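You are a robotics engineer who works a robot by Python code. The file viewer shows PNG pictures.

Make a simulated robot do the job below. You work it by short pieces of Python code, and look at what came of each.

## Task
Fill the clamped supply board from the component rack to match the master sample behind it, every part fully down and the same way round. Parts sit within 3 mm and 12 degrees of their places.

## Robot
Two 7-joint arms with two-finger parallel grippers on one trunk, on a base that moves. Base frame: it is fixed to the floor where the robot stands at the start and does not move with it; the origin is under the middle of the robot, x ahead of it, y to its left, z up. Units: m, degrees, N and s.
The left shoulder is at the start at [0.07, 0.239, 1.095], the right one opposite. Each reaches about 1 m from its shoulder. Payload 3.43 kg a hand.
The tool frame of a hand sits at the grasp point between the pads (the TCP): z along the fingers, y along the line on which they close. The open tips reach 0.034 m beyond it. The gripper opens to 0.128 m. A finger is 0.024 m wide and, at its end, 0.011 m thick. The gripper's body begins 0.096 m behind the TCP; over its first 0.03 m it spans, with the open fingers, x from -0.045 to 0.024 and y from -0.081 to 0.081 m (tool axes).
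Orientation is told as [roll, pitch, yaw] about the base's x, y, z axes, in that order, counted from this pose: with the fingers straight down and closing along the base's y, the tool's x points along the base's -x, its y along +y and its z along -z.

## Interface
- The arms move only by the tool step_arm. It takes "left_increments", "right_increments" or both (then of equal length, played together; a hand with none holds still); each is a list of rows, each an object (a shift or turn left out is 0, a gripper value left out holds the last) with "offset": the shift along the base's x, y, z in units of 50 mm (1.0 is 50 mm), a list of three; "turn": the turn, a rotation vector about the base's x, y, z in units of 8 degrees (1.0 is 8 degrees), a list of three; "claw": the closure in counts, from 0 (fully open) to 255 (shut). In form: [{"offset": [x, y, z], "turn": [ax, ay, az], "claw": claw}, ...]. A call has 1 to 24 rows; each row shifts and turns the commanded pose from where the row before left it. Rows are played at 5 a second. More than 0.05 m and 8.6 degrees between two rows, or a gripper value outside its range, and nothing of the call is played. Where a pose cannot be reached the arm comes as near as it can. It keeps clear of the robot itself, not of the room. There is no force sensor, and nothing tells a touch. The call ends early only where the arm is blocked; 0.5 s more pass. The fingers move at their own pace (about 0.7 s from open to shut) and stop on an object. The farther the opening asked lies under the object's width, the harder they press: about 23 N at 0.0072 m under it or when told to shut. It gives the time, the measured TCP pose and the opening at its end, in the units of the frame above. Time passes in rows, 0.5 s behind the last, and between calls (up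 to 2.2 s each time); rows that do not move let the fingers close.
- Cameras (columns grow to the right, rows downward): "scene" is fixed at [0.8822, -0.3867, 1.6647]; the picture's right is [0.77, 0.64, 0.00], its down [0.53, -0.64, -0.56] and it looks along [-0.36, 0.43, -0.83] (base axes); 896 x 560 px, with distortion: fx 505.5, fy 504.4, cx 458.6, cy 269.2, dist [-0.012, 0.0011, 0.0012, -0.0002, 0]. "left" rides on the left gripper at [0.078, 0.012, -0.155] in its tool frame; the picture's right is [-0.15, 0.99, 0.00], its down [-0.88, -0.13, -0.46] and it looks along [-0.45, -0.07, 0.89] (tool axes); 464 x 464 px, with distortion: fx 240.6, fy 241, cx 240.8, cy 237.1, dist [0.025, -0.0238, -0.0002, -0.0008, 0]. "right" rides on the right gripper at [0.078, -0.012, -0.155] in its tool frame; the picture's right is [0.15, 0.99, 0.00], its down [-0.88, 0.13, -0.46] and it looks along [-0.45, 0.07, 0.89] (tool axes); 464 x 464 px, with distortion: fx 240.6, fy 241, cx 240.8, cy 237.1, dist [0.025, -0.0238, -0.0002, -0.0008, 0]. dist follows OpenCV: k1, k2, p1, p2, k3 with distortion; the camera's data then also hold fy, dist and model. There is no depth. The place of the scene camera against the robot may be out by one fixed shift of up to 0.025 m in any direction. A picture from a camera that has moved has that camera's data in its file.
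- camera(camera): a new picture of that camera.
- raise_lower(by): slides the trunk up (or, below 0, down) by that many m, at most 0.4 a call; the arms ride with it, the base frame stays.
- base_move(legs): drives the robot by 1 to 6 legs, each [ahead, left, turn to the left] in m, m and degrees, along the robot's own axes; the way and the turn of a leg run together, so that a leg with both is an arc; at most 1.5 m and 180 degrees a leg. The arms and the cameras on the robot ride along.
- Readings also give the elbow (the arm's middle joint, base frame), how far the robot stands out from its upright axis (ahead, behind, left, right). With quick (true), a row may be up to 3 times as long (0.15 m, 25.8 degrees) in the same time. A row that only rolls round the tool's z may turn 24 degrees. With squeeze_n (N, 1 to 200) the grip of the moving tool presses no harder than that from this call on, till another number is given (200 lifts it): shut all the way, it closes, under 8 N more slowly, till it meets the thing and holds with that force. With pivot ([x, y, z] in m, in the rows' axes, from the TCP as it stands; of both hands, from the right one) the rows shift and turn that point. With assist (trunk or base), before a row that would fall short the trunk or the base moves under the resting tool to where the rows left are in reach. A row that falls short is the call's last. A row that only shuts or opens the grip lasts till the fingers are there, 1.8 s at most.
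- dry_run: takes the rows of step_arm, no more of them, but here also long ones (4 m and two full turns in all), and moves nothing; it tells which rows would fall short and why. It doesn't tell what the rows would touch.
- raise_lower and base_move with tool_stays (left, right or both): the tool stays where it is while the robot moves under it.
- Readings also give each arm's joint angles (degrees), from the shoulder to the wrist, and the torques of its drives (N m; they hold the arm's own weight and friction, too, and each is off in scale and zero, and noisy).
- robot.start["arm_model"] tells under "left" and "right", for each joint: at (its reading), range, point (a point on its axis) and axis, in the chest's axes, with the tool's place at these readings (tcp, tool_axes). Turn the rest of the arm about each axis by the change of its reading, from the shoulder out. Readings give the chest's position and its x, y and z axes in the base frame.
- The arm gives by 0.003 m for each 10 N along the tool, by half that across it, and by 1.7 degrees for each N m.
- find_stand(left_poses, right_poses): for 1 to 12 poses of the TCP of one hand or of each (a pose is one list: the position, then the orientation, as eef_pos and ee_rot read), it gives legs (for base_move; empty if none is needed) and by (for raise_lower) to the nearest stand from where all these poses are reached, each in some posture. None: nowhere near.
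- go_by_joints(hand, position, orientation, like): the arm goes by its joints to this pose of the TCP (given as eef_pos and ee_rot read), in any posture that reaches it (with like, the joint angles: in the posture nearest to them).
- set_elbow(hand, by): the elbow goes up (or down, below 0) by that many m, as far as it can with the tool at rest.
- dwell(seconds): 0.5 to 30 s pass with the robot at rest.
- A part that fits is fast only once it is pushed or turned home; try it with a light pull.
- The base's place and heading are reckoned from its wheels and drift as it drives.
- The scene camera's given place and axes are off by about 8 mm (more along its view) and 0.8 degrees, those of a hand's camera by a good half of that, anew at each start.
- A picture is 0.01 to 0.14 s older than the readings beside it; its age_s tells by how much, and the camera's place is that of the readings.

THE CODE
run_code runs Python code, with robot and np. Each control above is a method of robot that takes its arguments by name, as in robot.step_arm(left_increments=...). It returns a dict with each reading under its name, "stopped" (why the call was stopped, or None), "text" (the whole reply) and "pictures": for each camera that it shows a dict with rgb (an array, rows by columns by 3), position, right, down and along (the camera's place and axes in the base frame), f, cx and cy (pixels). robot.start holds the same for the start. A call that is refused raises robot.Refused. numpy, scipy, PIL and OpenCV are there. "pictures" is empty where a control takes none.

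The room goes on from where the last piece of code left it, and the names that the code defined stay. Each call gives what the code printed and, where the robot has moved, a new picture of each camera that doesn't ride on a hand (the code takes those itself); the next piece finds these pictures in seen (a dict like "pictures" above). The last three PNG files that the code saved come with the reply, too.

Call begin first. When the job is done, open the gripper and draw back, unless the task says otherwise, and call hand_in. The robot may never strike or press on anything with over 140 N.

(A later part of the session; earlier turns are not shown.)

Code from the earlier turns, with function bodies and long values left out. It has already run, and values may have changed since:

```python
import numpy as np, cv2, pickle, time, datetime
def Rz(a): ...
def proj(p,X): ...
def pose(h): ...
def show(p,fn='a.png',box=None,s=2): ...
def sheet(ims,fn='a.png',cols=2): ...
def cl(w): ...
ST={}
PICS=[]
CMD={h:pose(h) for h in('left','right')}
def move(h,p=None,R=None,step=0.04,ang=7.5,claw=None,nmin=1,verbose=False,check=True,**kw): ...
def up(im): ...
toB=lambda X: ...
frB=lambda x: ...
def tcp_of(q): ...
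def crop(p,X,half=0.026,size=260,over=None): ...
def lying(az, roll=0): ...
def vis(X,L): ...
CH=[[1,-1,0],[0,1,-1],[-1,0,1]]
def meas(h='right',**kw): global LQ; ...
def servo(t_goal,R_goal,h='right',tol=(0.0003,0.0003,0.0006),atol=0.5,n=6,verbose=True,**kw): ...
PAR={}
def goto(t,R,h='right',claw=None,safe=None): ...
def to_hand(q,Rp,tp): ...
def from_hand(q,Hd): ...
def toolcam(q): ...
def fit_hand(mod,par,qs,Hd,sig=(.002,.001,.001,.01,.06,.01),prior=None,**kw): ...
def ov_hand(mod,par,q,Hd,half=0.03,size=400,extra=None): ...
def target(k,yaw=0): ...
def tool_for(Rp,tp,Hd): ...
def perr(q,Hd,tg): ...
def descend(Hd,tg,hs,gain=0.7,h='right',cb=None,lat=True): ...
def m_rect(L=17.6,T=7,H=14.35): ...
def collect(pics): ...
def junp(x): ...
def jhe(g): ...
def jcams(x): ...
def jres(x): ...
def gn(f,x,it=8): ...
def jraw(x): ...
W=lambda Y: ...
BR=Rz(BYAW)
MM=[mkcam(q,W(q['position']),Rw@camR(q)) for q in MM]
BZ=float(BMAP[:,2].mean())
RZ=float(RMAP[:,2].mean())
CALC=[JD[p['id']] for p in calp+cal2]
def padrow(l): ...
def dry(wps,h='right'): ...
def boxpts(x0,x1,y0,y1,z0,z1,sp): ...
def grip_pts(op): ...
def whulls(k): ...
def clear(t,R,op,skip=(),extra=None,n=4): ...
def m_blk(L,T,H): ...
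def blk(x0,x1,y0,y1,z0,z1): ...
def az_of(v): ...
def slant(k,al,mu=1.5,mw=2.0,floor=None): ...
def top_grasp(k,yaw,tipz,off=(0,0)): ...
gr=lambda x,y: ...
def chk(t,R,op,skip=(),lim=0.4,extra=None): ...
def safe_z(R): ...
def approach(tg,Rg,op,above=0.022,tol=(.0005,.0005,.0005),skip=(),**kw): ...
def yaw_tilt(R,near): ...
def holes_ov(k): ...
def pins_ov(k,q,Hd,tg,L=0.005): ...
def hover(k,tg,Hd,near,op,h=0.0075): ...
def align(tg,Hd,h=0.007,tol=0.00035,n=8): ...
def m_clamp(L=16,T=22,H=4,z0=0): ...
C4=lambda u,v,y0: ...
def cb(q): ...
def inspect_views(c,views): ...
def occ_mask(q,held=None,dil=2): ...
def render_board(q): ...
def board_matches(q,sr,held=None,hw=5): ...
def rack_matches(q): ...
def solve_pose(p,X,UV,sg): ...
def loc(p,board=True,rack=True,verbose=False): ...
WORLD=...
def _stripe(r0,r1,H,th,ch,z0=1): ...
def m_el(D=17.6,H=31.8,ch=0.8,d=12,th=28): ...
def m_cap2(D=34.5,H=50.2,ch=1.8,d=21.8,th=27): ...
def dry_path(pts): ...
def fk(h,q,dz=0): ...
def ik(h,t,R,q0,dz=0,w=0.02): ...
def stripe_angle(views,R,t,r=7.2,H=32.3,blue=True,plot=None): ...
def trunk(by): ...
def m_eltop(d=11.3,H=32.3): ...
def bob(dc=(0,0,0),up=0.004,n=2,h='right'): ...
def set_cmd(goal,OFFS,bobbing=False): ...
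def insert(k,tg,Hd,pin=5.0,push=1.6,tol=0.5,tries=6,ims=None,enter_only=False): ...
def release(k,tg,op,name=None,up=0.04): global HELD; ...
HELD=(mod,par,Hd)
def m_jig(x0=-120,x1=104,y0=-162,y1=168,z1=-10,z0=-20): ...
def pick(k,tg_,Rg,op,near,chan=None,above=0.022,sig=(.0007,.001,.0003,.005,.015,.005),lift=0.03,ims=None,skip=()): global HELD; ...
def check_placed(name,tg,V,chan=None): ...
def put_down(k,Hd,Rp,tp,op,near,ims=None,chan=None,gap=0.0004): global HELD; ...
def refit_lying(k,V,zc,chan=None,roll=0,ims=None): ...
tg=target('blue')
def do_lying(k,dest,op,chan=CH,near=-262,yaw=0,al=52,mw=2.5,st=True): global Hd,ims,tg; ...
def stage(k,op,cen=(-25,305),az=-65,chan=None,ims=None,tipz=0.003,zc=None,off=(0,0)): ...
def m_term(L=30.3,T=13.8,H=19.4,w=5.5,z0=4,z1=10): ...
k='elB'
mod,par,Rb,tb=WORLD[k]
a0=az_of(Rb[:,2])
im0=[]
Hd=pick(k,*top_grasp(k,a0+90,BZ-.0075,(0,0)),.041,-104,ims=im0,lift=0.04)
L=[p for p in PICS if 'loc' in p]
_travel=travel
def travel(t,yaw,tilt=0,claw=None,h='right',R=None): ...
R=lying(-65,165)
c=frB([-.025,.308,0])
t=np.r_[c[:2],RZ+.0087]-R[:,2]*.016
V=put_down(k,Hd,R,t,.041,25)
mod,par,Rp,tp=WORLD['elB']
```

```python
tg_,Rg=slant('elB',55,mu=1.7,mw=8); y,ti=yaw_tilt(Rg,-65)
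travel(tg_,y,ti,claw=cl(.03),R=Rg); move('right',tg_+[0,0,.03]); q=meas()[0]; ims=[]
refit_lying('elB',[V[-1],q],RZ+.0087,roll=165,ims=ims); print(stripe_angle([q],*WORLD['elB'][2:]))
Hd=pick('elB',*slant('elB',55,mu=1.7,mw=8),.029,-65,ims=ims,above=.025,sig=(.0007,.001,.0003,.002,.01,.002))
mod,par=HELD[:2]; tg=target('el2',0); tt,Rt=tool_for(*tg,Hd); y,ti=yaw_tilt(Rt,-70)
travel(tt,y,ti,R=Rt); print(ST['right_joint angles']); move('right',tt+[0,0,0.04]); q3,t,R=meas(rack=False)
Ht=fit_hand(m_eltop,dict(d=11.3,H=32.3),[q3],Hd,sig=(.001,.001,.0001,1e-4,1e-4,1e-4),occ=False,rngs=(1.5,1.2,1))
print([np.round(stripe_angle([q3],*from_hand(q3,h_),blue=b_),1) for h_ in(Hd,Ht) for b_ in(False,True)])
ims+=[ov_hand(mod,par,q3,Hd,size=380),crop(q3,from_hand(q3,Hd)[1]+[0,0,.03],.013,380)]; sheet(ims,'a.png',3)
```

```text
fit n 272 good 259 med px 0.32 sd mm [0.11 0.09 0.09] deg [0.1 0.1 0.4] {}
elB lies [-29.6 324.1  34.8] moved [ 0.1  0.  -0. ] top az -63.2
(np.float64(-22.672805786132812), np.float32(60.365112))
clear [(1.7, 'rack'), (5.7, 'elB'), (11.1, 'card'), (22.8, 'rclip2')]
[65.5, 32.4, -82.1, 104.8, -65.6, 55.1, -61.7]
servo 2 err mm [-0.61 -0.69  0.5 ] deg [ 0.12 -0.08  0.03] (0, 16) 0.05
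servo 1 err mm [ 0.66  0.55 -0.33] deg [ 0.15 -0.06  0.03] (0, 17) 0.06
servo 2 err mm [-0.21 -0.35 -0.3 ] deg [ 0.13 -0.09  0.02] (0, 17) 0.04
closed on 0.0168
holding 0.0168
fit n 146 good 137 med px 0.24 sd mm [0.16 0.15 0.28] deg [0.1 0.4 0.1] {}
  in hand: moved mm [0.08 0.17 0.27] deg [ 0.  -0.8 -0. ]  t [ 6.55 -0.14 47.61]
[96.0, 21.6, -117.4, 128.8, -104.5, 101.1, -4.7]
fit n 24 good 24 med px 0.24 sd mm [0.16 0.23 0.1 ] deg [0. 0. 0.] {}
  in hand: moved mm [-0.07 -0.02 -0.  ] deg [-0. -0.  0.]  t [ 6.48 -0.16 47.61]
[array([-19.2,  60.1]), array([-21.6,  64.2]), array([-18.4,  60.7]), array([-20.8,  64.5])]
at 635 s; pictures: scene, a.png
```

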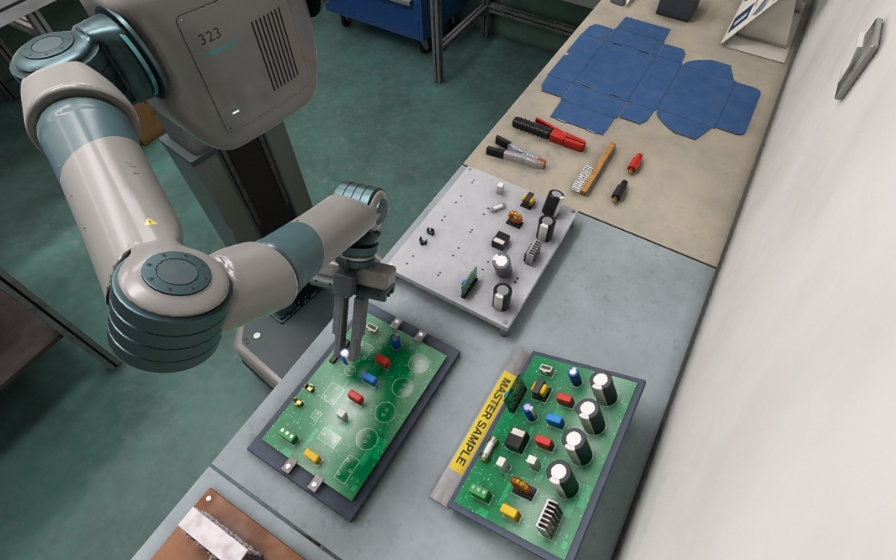

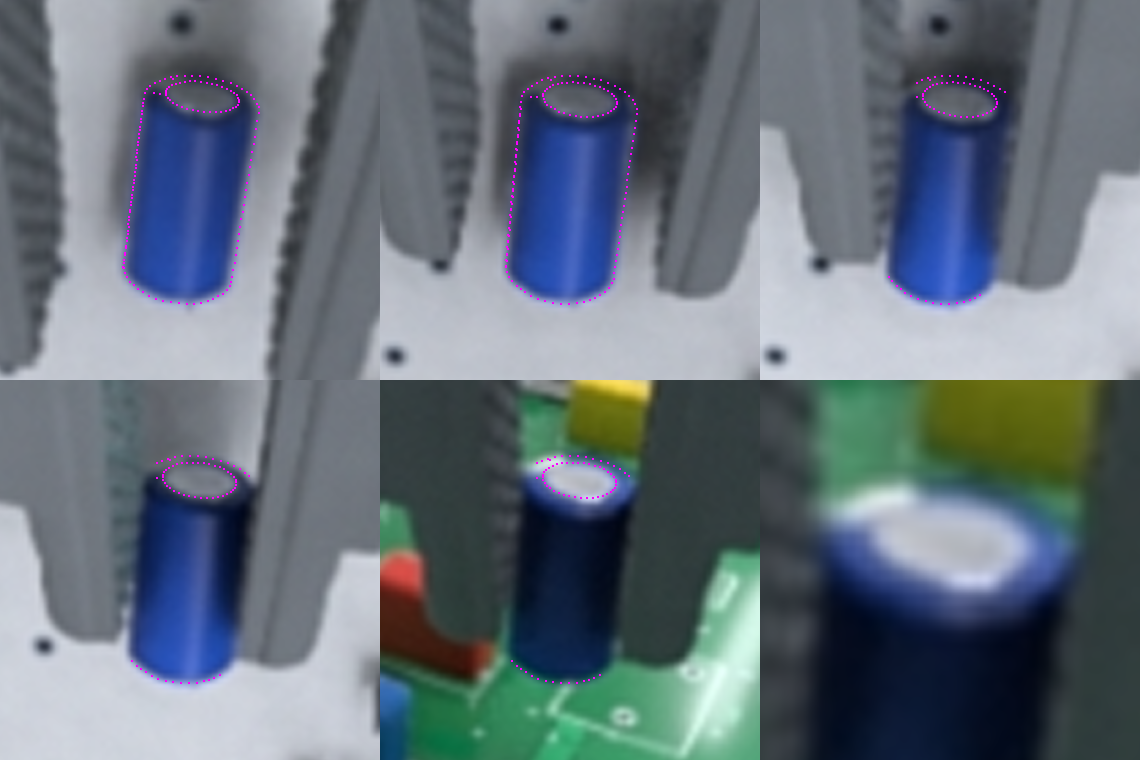

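```python
Hd=(Hd[0]@Rz(-18.5),Hd[1]); HELD=(mod,par,Hd); tt,Rt=tool_for(*tg,Hd); y,ti=yaw_tilt(Rt,-50); print(y,ti); chk(tt,Rt,.026,lim=2)
move('right',tt+[0,0,0.04],Rt); YAW=y; print(ST['right_joint angles'])
move('right',tt+[0,0,0.026]); q,t,R=servo(tt+[0,0,0.022],Rt,tol=(.001,.001,.001),n=2,rack=False); print(stripe_angle([q],*from_hand(q,Hd),blue=False))
ims=[]; ok=insert('el2',tg,Hd,ims=ims); sheet(ims,'a.png',5)
```

```text
-48.6853829585141 -34.32867630676019
clear [(4.3, 'socket'), (7.9, 'blue'), (8.1, 'board'), (17.2, 'jig')]
[92.1, 21.6, -125.7, 133.3, -122.3, 97.4, -13.5]
servo 1 err mm [0.58 0.66 0.43] deg [-0.15  0.19  0.09] (62, 0) 0.13
(np.float64(-2.535308837890625), np.float32(58.01976))
above err [ 0.37 -0.39  6.23] deg [ 0.2 -0.2 -0.1] lag [ 0.2 -0.4 -0.4] 47 tq [21.33, 3.79, 4.57, 4.19]
enter err [ 0.04 -0.38  1.71] deg [ 0.  -0.3 -0.1] lag [-0.1 -0.4 -1.1] 44 tq [21.15, 2.05, 5.52, 3.78]
down err [-0.11 -0.24 -0.14] deg [-0.3 -0.3 -0.2] lag [-0.3 -0.  -0.6] 37 tq [19.67, 2.94, 4.72, 3.66]
push err [-0.1  -0.25 -0.16] deg [-0.3 -0.3 -0.2] lag [-0.3 -0.1  1.3] 36 tq [18.72, 2.19, 4.54, 2.8]
at 643 s; pictures: scene, a.png
```

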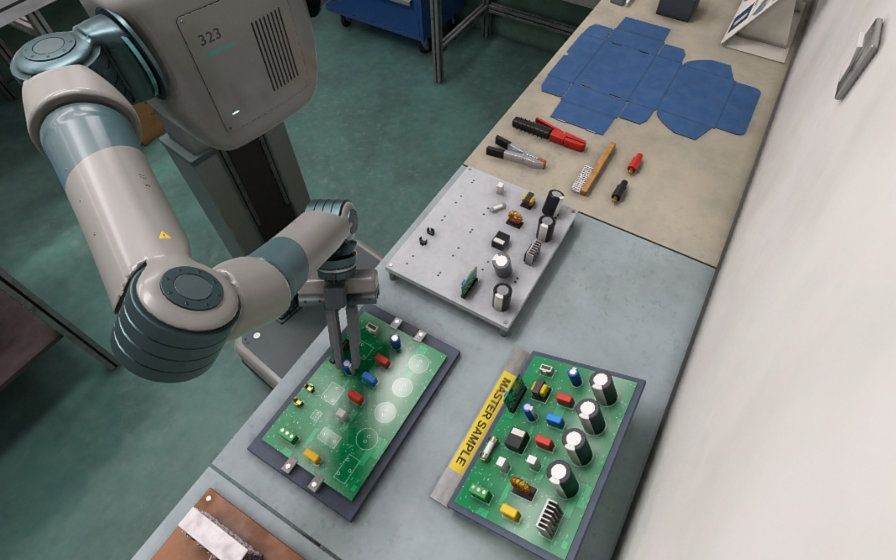

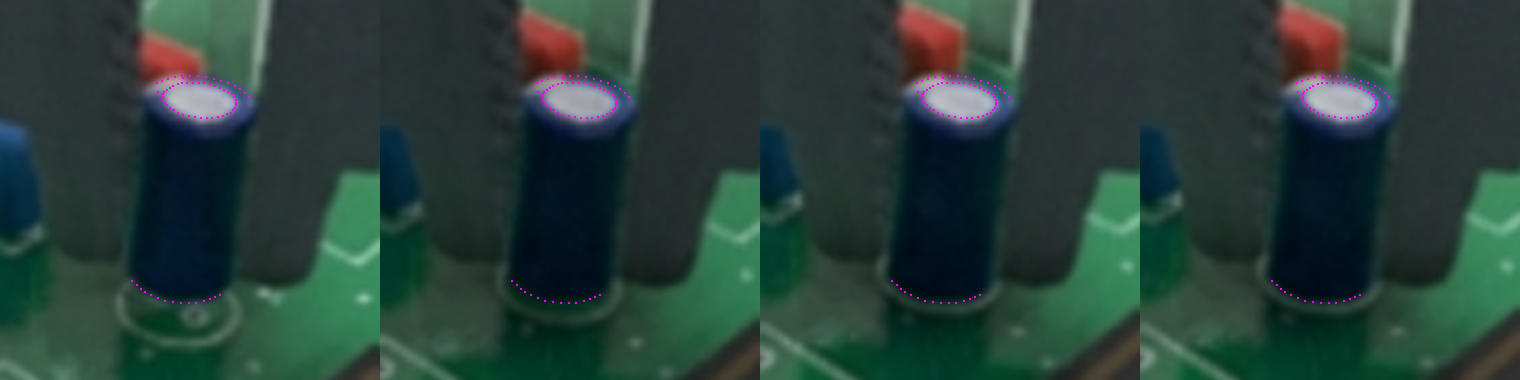

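```python
release('el2',tg,.025)
V=inspect_views(frB([-0.03,0.03,0]),[(8,0,0.895)])+inspect_views(frB([-0.06,-0.05,0]),[(-82,0,0.89),(-172,0,0.89),(-262,-35,0.89)])
ims=[]
for k,yw,ch in(('conn',0,None),('el1',90,None),('el2',0,None),('red1',0,CH),('blue',0,CH),('red2',0,CH),('yel',0,CH),('wh1',0,None),('term',0,None)):
    tg_=target(k,yw); check_placed(k,tg_,vis(tg_[1],V),ch)
print([np.round(stripe_angle([q],*target('el2',0),blue=False),1) for q in V])
up(show(V[0],None,(0,0,464,330),3)).save('a.png')
cf=frB([-.0875,-.0472,.008])
sheet([crop(q,cf,.03,470) for q in V+[CALC[15],CALC[21]]+[MM[2],MM[5]]],'b.png',4)
```

```text
conn placed: mm [-0.11  0.22 -0.19] deg [-1.3 -0.8 -0.6]
el1 placed: mm [ 0.04  0.05 -0.35] deg [ 0.1 -0.3  2.7]
el2 placed: mm [-0.03 -0.08  0.09] deg [-0.6 -0.5 -1.6]
red1 placed: mm [-0.41  0.12  1.22] deg [-0.3  1.   0.3]
blue placed: mm [-0.2   0.54  1.12] deg [1.2 0.7 0.7]
red2 placed: mm [-0.71 -0.44  1.31] deg [-2.4  0.8  0.1]
yel placed: mm [-0.62 -0.1   0.9 ] deg [ 1.1  1.1 -0.1]
wh1 placed: mm [-0.22  0.04 -0.08] deg [ 0.6 -0.6  0.2]
term placed: mm [ 0.32 -0.34  0.05] deg [-0.2 -0.1  0. ]
[array([ 1. , 59.5]), array([ 1.3, 60.7]), array([ 1. , 58.6]), array([ 0.3, 63.3])]
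at 668 s; pictures: scene, a.png, b.png
```

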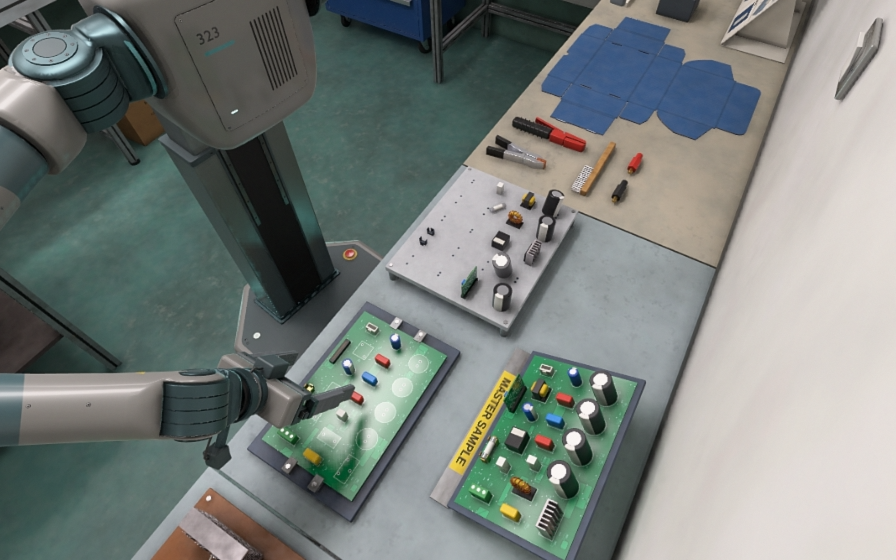

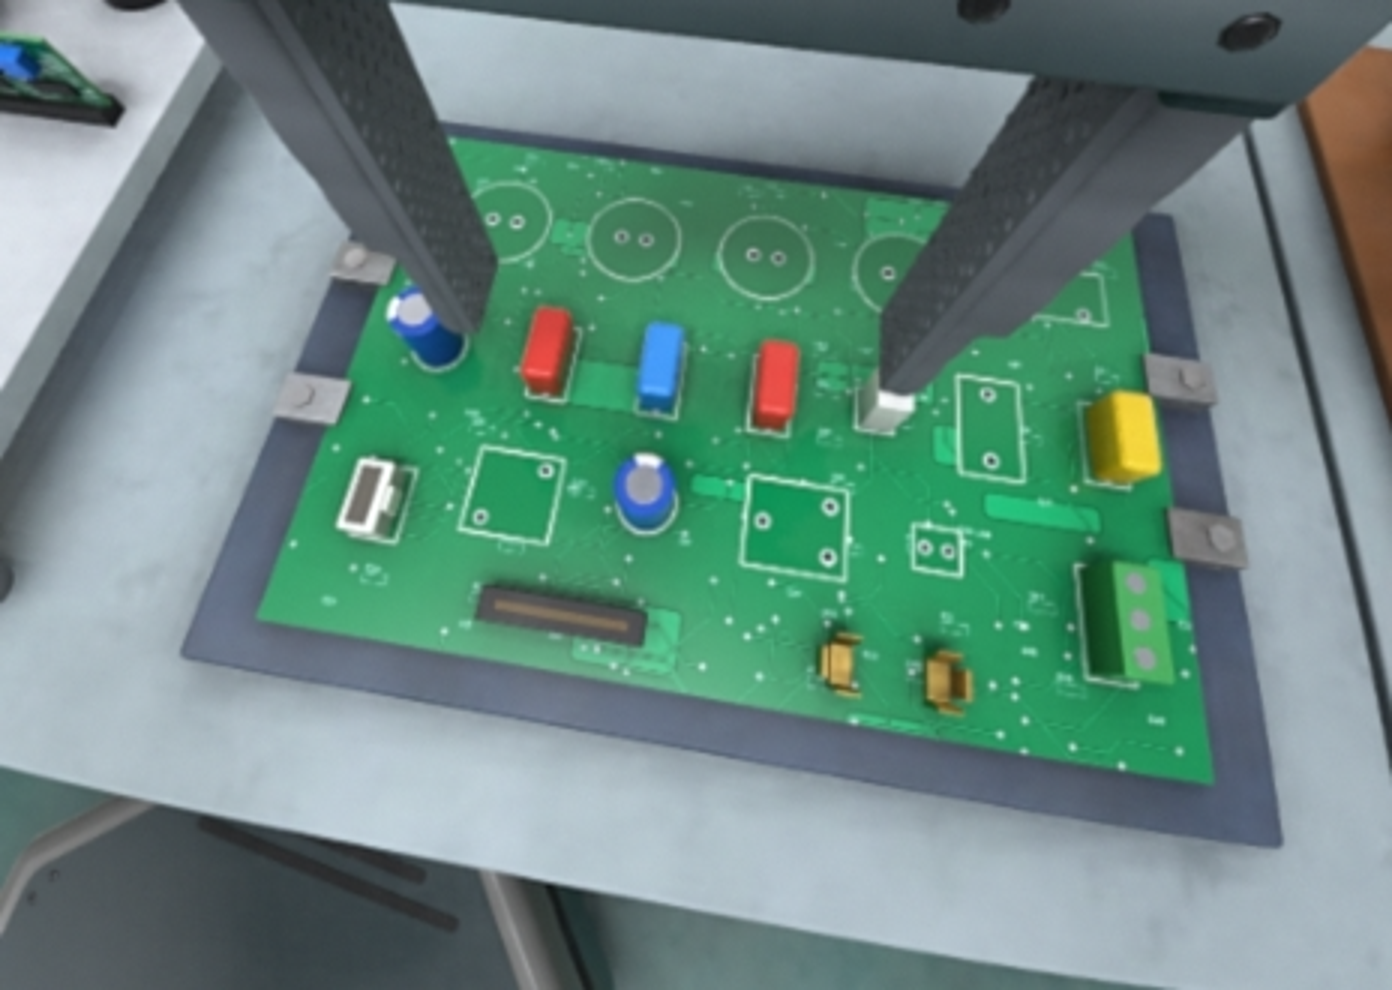

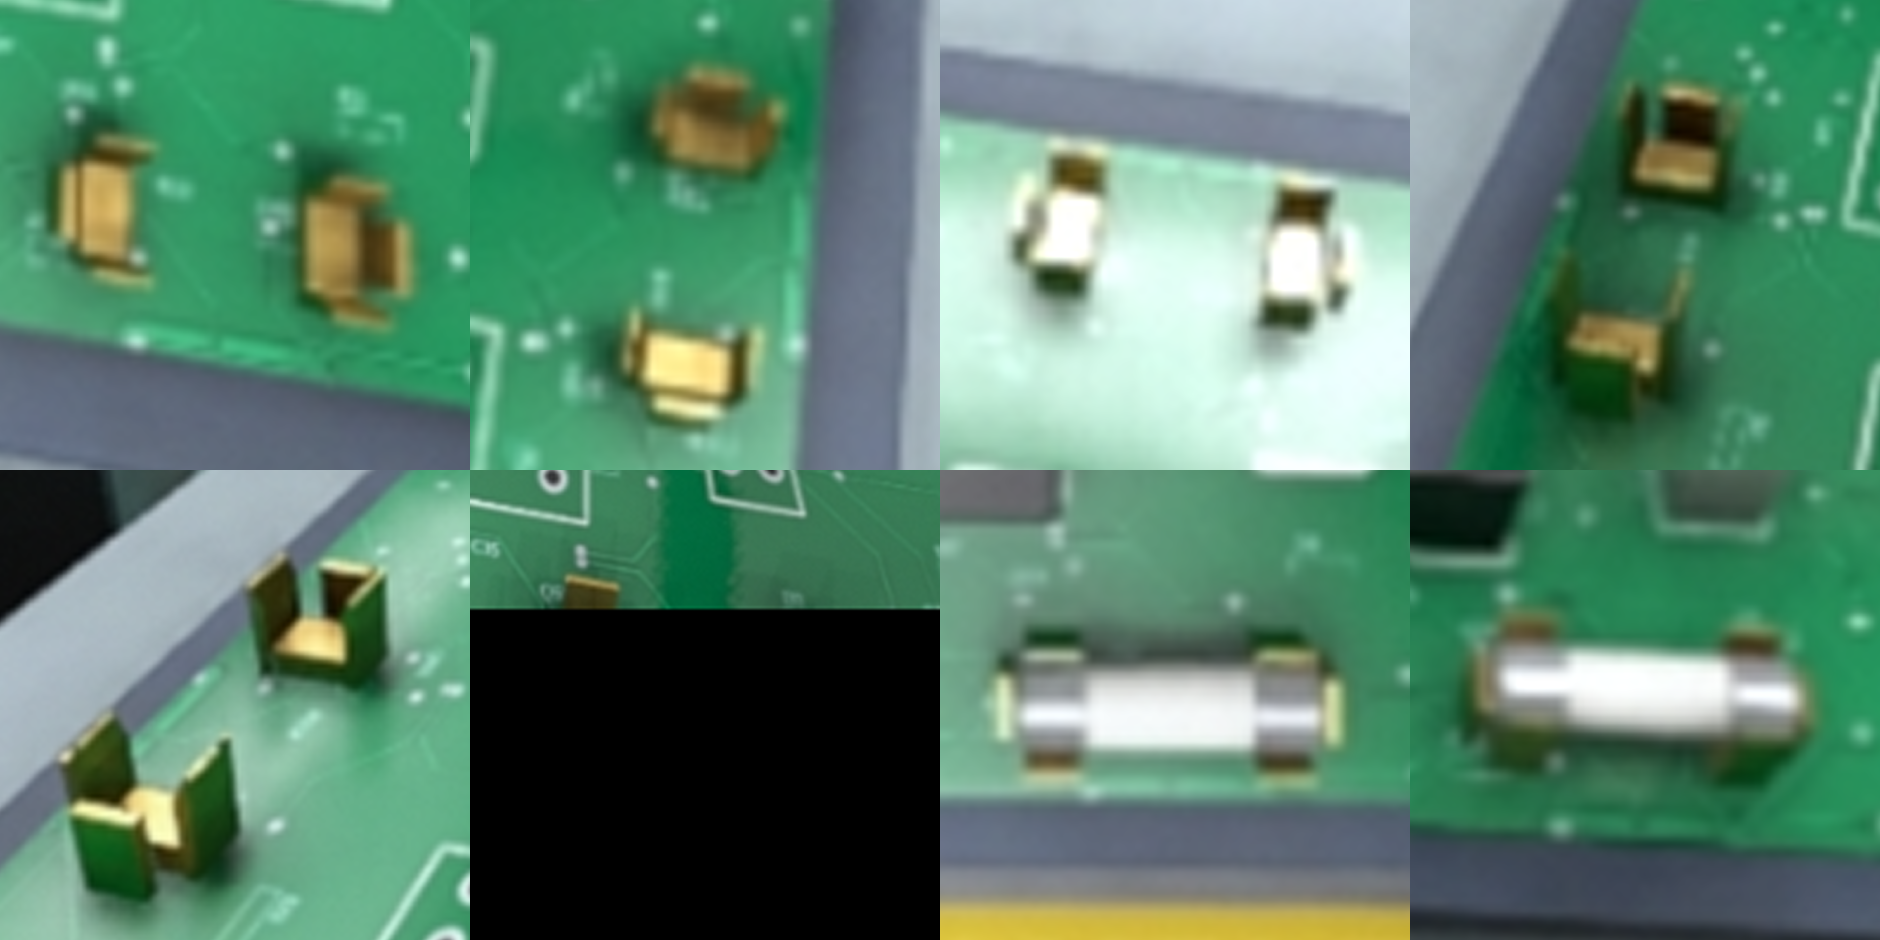

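```python
import inspect, os
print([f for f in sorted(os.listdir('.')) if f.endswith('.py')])
import re
SRC={}
for f in sorted([f for f in os.listdir('.') if f.startswith('lib') and f.endswith('.py')],key=lambda s:int(re.sub(r'\D','',s) or 0)):
    s=open(f).read()
    for m in re.finditer(r'^def (\w+)\(.*?(?=^\S|\Z)',s,flags=re.S|re.M):
        SRC[m.group(1)]=m.group(0)
print(list(SRC))
for k in ['pick','top_grasp','slant','hover','insert','release','travel','approach']:
    print(SRC.get(k,'-- no '+k))
```

```text
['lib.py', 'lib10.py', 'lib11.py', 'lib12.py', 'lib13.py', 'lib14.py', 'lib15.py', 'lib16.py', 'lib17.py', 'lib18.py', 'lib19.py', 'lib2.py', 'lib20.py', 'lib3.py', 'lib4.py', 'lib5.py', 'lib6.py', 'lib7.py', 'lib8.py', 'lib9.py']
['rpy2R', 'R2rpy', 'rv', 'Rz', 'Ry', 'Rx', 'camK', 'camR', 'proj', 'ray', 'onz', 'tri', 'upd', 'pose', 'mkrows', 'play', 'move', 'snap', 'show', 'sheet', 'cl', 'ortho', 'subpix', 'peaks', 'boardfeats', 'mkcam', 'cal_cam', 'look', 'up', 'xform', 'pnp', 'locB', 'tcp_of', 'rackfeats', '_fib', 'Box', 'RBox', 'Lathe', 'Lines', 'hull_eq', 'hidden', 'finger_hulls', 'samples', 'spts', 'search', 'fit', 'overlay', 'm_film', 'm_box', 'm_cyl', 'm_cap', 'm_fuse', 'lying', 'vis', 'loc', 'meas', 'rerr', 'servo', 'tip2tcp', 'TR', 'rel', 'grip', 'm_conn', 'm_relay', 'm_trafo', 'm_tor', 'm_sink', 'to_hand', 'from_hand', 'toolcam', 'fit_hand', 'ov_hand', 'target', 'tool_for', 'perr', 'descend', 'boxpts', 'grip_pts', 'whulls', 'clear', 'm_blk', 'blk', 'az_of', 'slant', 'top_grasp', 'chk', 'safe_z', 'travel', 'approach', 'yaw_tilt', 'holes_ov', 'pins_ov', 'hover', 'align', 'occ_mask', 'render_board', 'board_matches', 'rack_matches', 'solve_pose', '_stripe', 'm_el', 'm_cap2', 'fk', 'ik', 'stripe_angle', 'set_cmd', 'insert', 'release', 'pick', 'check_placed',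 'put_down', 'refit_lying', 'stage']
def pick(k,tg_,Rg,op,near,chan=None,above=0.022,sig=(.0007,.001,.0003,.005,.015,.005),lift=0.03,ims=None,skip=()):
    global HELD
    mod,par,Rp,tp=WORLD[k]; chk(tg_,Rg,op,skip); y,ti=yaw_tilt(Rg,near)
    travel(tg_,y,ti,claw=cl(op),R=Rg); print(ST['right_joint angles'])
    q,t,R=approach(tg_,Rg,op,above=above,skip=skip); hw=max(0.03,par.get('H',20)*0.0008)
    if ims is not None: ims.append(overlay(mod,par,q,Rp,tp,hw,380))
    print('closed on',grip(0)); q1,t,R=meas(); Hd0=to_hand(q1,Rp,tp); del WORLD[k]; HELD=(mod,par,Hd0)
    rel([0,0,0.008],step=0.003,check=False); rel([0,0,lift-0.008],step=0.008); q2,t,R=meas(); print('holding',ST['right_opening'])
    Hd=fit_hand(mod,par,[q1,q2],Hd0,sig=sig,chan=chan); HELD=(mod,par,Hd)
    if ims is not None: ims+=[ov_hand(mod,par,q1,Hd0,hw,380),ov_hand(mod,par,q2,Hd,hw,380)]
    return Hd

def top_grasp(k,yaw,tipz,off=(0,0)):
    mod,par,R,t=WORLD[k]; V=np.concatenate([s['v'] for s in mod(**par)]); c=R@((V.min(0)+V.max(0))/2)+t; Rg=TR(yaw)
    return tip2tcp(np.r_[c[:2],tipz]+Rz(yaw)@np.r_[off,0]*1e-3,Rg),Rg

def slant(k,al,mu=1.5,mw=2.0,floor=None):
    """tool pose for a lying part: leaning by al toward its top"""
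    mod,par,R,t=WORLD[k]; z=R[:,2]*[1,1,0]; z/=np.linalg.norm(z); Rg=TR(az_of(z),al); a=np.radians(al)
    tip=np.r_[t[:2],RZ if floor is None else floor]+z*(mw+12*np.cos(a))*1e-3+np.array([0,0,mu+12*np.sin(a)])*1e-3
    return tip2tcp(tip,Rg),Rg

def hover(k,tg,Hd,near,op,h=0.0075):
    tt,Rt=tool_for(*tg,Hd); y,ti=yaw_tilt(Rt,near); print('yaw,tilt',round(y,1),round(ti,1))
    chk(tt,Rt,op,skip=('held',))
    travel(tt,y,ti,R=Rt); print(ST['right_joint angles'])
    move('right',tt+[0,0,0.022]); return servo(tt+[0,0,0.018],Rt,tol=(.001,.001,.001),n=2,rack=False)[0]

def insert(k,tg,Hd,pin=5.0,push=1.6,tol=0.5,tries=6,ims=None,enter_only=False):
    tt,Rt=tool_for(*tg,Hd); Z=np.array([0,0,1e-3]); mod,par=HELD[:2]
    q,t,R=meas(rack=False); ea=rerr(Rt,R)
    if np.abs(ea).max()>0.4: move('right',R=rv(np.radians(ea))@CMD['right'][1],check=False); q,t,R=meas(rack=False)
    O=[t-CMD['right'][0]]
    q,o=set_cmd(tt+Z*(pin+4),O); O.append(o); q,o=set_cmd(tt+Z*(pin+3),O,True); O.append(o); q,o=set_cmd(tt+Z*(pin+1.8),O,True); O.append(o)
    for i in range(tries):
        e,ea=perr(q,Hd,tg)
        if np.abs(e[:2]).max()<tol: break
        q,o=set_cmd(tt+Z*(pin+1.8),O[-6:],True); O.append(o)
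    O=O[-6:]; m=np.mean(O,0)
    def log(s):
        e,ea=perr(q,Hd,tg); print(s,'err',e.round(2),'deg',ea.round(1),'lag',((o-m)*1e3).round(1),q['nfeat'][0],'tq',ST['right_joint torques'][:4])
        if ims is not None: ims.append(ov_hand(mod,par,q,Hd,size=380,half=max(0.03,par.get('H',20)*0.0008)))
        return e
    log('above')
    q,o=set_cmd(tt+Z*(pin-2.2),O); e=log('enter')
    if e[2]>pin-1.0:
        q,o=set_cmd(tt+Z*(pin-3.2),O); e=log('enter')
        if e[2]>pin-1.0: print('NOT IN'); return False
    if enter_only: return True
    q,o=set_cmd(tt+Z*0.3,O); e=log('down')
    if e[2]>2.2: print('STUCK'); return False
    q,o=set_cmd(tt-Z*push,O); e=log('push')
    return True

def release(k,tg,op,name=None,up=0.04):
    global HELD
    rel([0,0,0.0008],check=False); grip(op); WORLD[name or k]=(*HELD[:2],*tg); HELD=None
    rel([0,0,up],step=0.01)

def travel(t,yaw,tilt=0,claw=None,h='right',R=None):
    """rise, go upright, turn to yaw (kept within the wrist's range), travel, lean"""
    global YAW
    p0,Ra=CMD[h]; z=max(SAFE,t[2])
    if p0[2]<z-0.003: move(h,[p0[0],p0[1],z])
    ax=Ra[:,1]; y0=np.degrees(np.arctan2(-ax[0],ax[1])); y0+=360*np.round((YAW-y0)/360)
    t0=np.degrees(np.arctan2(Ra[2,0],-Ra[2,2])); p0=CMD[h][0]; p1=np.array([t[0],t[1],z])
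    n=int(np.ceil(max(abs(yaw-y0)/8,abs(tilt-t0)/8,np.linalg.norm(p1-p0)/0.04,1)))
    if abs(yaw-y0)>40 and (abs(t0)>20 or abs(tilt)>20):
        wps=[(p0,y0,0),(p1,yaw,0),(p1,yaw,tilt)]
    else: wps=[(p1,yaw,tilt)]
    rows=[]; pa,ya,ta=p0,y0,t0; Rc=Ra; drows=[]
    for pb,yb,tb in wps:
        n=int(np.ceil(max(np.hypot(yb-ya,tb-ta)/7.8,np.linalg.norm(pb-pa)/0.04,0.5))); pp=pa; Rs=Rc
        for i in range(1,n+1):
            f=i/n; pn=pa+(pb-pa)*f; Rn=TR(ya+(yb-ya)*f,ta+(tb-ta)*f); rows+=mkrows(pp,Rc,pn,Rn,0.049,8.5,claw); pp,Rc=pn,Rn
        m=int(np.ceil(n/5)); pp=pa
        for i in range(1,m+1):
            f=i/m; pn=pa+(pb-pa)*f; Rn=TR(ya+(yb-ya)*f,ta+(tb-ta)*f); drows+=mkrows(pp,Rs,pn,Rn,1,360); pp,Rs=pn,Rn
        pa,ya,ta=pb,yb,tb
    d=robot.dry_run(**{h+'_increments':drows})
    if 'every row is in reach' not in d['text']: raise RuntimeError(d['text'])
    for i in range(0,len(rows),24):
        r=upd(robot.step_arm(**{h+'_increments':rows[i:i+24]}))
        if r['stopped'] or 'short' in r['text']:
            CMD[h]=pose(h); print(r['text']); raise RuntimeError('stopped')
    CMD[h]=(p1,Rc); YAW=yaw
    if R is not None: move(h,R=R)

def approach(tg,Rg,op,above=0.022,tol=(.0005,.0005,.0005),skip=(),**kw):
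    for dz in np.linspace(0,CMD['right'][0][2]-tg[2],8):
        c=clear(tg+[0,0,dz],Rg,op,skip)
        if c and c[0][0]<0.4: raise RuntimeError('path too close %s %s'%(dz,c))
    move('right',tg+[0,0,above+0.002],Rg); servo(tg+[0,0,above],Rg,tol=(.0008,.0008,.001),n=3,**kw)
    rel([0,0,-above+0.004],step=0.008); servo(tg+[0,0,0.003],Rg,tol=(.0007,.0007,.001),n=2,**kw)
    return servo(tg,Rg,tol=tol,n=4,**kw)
at 668 s; pictures: none, as the robot has not moved
```

```python
for k in ['set_cmd','_stripe','refit_lying','stage','to_hand','from_hand','toolcam','holes_ov','pins_ov','grip_pts','whulls','look','samples']:
    print(SRC.get(k,'-- no '+k))
for k,v in WORLD.items(): print(k,v[0].__name__,{a:round(float(b),1) for a,b in v[1].items()},(toB(v[3])*1e3).round(1))
print(PAR)
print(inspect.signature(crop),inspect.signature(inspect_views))
s=robot.camera(camera='scene')['pictures']['scene']; show(s,'a.png',s=2)
```

```text
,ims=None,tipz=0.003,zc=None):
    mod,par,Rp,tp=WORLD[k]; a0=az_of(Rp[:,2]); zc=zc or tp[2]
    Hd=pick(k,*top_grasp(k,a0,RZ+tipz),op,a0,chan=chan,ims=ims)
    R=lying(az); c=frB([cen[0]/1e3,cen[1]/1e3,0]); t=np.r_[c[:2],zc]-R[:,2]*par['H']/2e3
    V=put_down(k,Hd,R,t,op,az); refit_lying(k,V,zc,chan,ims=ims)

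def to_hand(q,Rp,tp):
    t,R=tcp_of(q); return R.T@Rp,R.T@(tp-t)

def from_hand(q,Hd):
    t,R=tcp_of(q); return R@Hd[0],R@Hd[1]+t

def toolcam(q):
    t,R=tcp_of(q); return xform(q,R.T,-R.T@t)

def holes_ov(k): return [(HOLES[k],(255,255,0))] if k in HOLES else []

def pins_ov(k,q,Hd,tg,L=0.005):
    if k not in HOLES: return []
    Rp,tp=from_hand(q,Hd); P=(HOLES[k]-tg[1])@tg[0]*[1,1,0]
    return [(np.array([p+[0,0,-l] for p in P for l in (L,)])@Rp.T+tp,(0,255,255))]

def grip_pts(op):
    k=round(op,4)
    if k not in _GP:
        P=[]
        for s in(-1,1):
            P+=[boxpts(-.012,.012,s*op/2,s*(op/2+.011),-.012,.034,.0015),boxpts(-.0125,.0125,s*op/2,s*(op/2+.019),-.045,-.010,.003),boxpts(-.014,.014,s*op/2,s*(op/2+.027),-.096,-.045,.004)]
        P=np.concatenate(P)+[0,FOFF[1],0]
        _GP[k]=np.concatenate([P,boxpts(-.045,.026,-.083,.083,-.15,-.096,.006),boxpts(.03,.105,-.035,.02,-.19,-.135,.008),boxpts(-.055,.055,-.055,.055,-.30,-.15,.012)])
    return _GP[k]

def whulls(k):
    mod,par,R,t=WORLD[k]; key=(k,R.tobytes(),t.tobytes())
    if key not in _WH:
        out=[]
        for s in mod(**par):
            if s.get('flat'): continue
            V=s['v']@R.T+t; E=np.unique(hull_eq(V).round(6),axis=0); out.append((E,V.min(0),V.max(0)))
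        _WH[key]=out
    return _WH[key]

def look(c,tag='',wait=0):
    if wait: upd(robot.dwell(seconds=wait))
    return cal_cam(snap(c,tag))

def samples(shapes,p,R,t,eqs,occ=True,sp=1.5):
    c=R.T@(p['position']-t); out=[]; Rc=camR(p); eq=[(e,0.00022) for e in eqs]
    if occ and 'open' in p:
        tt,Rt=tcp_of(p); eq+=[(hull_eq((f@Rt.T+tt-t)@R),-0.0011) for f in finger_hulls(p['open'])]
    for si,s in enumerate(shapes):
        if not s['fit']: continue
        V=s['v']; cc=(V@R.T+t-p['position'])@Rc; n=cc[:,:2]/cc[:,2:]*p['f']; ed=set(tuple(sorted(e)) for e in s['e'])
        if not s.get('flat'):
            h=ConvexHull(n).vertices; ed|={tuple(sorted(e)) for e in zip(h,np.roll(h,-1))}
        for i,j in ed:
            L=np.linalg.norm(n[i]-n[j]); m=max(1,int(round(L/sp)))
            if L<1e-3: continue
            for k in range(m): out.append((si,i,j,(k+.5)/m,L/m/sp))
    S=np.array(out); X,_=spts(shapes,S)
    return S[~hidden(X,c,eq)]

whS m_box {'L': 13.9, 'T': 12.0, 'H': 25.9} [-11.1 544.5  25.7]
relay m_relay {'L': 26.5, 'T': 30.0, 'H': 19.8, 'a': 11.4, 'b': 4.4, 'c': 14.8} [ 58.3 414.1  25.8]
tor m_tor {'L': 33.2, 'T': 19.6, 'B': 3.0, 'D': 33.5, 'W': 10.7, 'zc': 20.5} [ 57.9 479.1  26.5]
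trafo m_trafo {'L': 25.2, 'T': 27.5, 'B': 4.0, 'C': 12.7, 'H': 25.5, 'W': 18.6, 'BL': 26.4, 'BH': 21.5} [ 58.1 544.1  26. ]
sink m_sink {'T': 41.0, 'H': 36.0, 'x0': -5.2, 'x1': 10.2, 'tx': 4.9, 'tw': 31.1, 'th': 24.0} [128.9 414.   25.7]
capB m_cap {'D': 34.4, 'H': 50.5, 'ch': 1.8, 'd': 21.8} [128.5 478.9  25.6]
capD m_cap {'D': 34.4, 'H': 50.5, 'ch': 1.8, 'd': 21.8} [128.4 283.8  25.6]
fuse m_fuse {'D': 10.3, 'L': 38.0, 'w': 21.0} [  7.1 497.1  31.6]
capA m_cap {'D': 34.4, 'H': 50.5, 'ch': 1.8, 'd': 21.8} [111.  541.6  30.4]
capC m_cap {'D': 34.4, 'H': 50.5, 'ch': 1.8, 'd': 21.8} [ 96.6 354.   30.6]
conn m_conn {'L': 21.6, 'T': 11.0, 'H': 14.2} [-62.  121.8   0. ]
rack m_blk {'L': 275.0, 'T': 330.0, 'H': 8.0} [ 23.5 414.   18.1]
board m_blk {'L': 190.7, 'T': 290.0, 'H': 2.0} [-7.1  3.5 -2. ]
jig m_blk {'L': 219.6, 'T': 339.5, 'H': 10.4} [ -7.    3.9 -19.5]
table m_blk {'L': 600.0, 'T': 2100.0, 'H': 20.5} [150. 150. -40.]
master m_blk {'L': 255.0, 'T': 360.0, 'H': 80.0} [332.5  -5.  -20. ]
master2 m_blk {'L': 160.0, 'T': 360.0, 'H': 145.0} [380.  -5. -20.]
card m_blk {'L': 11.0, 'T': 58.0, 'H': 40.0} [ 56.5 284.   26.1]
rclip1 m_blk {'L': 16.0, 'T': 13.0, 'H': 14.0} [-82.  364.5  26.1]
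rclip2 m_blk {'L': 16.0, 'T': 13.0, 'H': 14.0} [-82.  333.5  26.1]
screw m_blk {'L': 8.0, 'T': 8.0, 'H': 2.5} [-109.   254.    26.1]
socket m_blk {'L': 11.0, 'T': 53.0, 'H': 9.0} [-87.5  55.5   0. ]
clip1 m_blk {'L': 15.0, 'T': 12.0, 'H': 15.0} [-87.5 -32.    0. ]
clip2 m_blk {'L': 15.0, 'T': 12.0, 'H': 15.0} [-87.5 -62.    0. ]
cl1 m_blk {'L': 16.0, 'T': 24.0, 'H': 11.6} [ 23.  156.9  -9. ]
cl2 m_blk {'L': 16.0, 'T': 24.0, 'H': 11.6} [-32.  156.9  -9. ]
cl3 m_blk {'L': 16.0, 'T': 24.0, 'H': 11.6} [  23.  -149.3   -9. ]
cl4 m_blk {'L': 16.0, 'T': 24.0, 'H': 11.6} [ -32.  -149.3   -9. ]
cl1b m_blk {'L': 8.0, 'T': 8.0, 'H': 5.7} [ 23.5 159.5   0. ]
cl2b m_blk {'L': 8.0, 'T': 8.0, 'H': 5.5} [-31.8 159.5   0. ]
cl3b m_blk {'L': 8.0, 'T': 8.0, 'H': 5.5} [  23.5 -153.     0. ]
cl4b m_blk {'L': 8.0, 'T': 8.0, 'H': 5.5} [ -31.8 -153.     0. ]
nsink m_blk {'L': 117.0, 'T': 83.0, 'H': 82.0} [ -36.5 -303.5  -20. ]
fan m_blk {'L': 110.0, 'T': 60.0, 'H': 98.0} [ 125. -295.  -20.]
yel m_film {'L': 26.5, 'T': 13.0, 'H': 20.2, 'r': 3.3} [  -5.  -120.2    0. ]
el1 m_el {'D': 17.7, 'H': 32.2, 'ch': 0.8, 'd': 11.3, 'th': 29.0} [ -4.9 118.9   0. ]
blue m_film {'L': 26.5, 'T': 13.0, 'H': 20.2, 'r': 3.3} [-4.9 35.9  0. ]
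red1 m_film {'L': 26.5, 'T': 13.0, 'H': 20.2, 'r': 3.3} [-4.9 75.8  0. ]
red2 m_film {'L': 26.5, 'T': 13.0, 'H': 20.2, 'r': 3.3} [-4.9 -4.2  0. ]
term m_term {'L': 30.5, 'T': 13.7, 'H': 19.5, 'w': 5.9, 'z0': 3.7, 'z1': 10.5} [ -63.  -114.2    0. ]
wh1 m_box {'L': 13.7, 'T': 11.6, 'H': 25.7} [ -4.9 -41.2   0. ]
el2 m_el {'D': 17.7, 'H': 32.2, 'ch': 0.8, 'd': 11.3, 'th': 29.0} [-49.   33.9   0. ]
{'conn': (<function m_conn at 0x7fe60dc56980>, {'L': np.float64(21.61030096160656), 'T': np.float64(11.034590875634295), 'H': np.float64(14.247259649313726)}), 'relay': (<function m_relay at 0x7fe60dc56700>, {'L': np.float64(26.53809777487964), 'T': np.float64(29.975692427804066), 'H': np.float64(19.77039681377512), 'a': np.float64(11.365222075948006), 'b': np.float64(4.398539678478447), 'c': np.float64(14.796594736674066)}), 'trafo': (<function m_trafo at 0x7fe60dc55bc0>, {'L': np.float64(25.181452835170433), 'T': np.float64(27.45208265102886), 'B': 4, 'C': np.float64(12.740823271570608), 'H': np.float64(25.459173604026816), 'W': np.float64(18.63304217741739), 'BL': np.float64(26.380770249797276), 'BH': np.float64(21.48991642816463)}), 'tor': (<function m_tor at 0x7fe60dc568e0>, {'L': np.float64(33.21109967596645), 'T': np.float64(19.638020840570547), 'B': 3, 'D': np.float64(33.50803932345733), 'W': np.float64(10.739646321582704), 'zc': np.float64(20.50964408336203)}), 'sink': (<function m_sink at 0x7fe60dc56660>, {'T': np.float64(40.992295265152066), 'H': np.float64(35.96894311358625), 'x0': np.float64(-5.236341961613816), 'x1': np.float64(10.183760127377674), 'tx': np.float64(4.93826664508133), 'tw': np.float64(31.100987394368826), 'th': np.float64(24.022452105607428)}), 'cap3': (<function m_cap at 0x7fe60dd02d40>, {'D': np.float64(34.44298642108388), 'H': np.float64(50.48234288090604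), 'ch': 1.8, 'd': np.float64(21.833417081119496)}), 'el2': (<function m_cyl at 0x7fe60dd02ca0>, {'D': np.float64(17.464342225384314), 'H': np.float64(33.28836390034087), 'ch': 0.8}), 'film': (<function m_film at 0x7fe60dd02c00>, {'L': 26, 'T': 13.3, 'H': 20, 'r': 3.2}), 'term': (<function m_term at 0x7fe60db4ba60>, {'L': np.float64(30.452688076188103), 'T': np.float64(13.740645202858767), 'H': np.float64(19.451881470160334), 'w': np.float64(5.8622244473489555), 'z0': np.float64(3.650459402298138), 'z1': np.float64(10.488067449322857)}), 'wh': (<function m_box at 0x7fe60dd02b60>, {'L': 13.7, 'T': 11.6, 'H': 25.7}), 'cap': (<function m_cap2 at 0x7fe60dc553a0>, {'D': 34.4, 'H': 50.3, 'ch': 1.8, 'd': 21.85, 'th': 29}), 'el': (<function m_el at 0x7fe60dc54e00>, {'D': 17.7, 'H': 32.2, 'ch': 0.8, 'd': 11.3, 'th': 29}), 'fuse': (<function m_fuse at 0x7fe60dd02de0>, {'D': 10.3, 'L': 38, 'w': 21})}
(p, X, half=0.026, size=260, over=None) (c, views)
at 668 s; pictures: a.png
```

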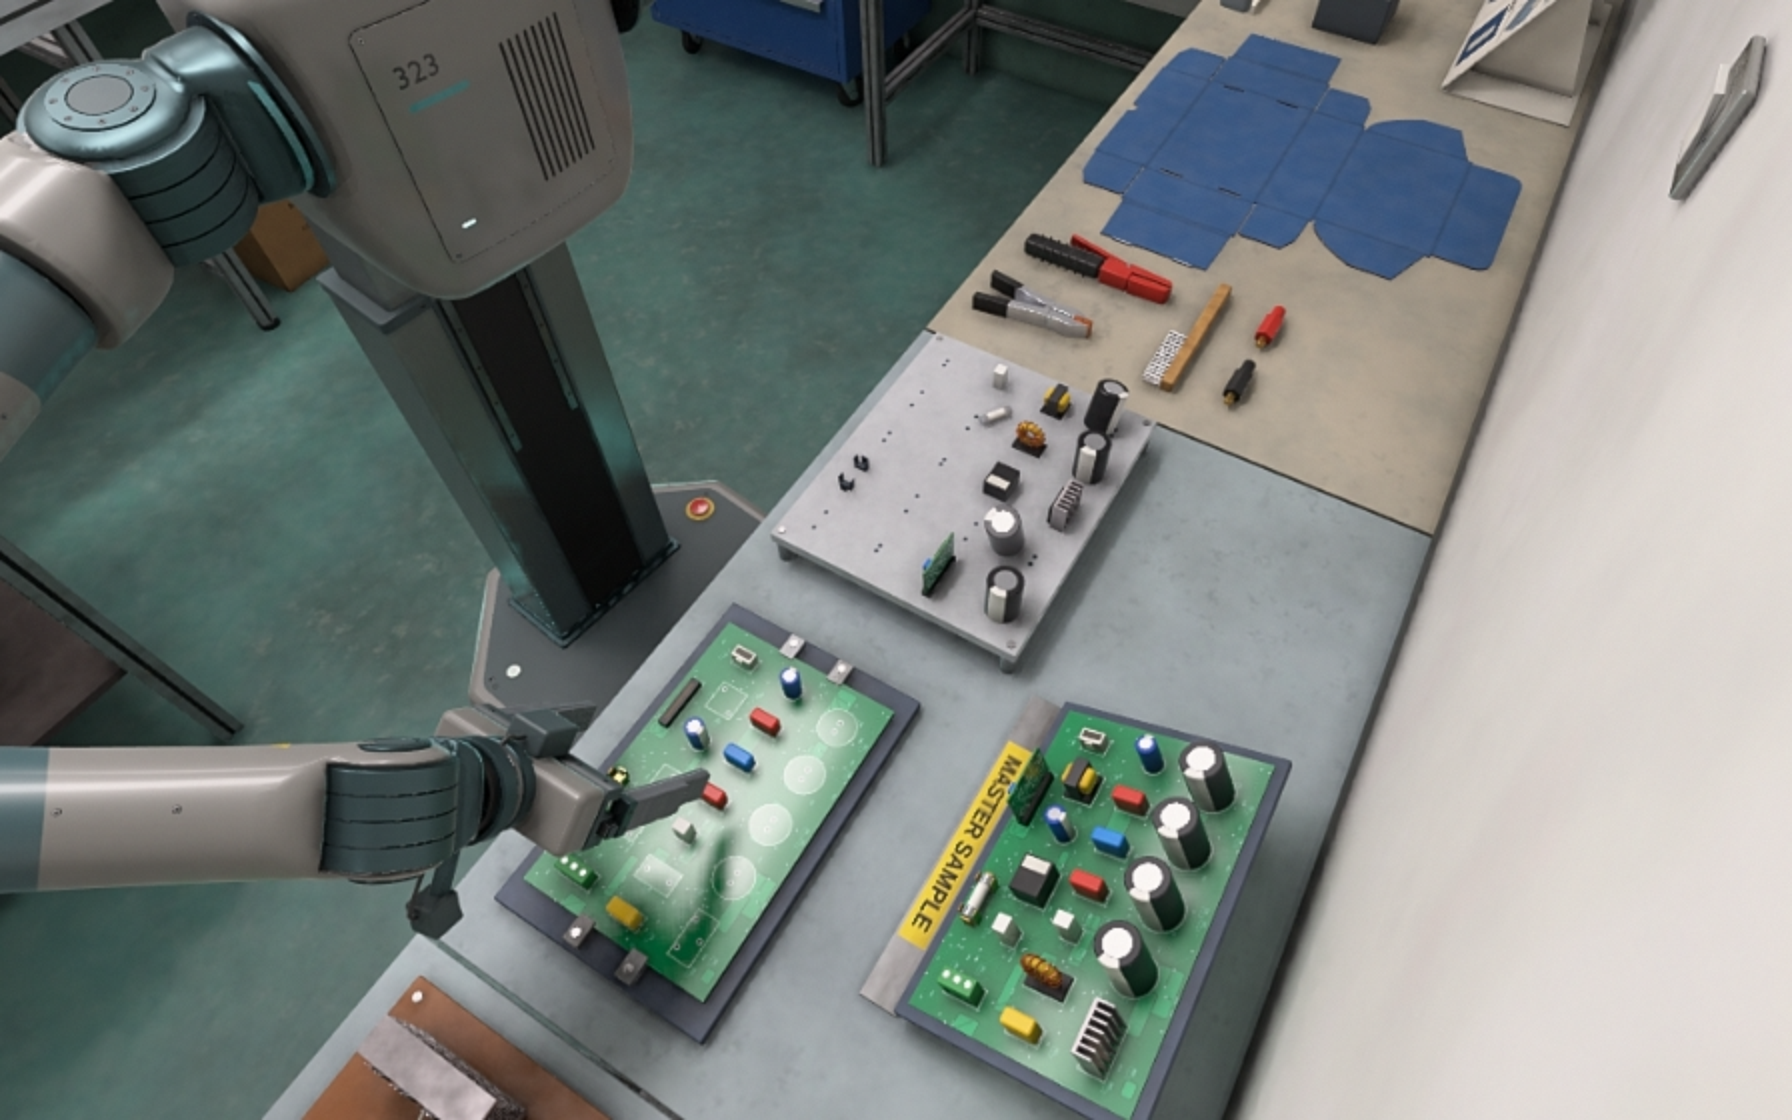

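```python
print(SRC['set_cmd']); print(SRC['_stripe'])
c=frB([-0.0875,-0.047,0.007])
def best(L,c,n=6):
    L=[p for p in L if 25<proj(p,c)[0]<440 and 25<proj(p,c)[1]<440 and (c-p['position'])@p['along']>0]
    return sorted(L,key=lambda p:np.linalg.norm(p['position']-c))[:n]
allv=[p.get('loc',None) for p in PICS.values()] if isinstance(PICS,dict) else [p.get('loc',None) for p in PICS]
allv=[p for p in allv if p is not None]
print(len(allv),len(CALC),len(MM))
B=best(allv+list(CALC),c,8); M=best(MM,c,4)
for p in B+M: print(p.get('id'),(BR.T@(p['position']-c)*1e3).round(0),proj(p,c).round(0))
sheet([crop(p,c,0.03,480) for p in B+M],'a.png',4)
```

```text
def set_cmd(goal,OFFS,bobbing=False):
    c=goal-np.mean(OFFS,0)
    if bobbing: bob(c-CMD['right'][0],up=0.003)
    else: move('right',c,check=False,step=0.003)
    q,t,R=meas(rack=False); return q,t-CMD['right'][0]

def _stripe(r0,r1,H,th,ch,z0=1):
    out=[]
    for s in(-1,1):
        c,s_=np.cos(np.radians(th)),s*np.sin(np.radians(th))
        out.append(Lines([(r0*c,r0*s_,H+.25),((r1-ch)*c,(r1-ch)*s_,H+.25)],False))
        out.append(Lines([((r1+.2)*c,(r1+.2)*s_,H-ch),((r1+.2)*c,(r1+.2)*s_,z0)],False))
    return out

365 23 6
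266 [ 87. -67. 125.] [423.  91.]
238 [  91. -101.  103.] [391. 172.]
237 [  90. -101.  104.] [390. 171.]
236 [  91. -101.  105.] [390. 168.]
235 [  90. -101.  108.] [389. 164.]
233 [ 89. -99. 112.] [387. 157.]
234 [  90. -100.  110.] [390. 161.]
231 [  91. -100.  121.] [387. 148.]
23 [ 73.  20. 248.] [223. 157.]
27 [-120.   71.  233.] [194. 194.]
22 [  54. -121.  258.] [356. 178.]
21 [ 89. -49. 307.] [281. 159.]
at 668 s; pictures: a.png
```

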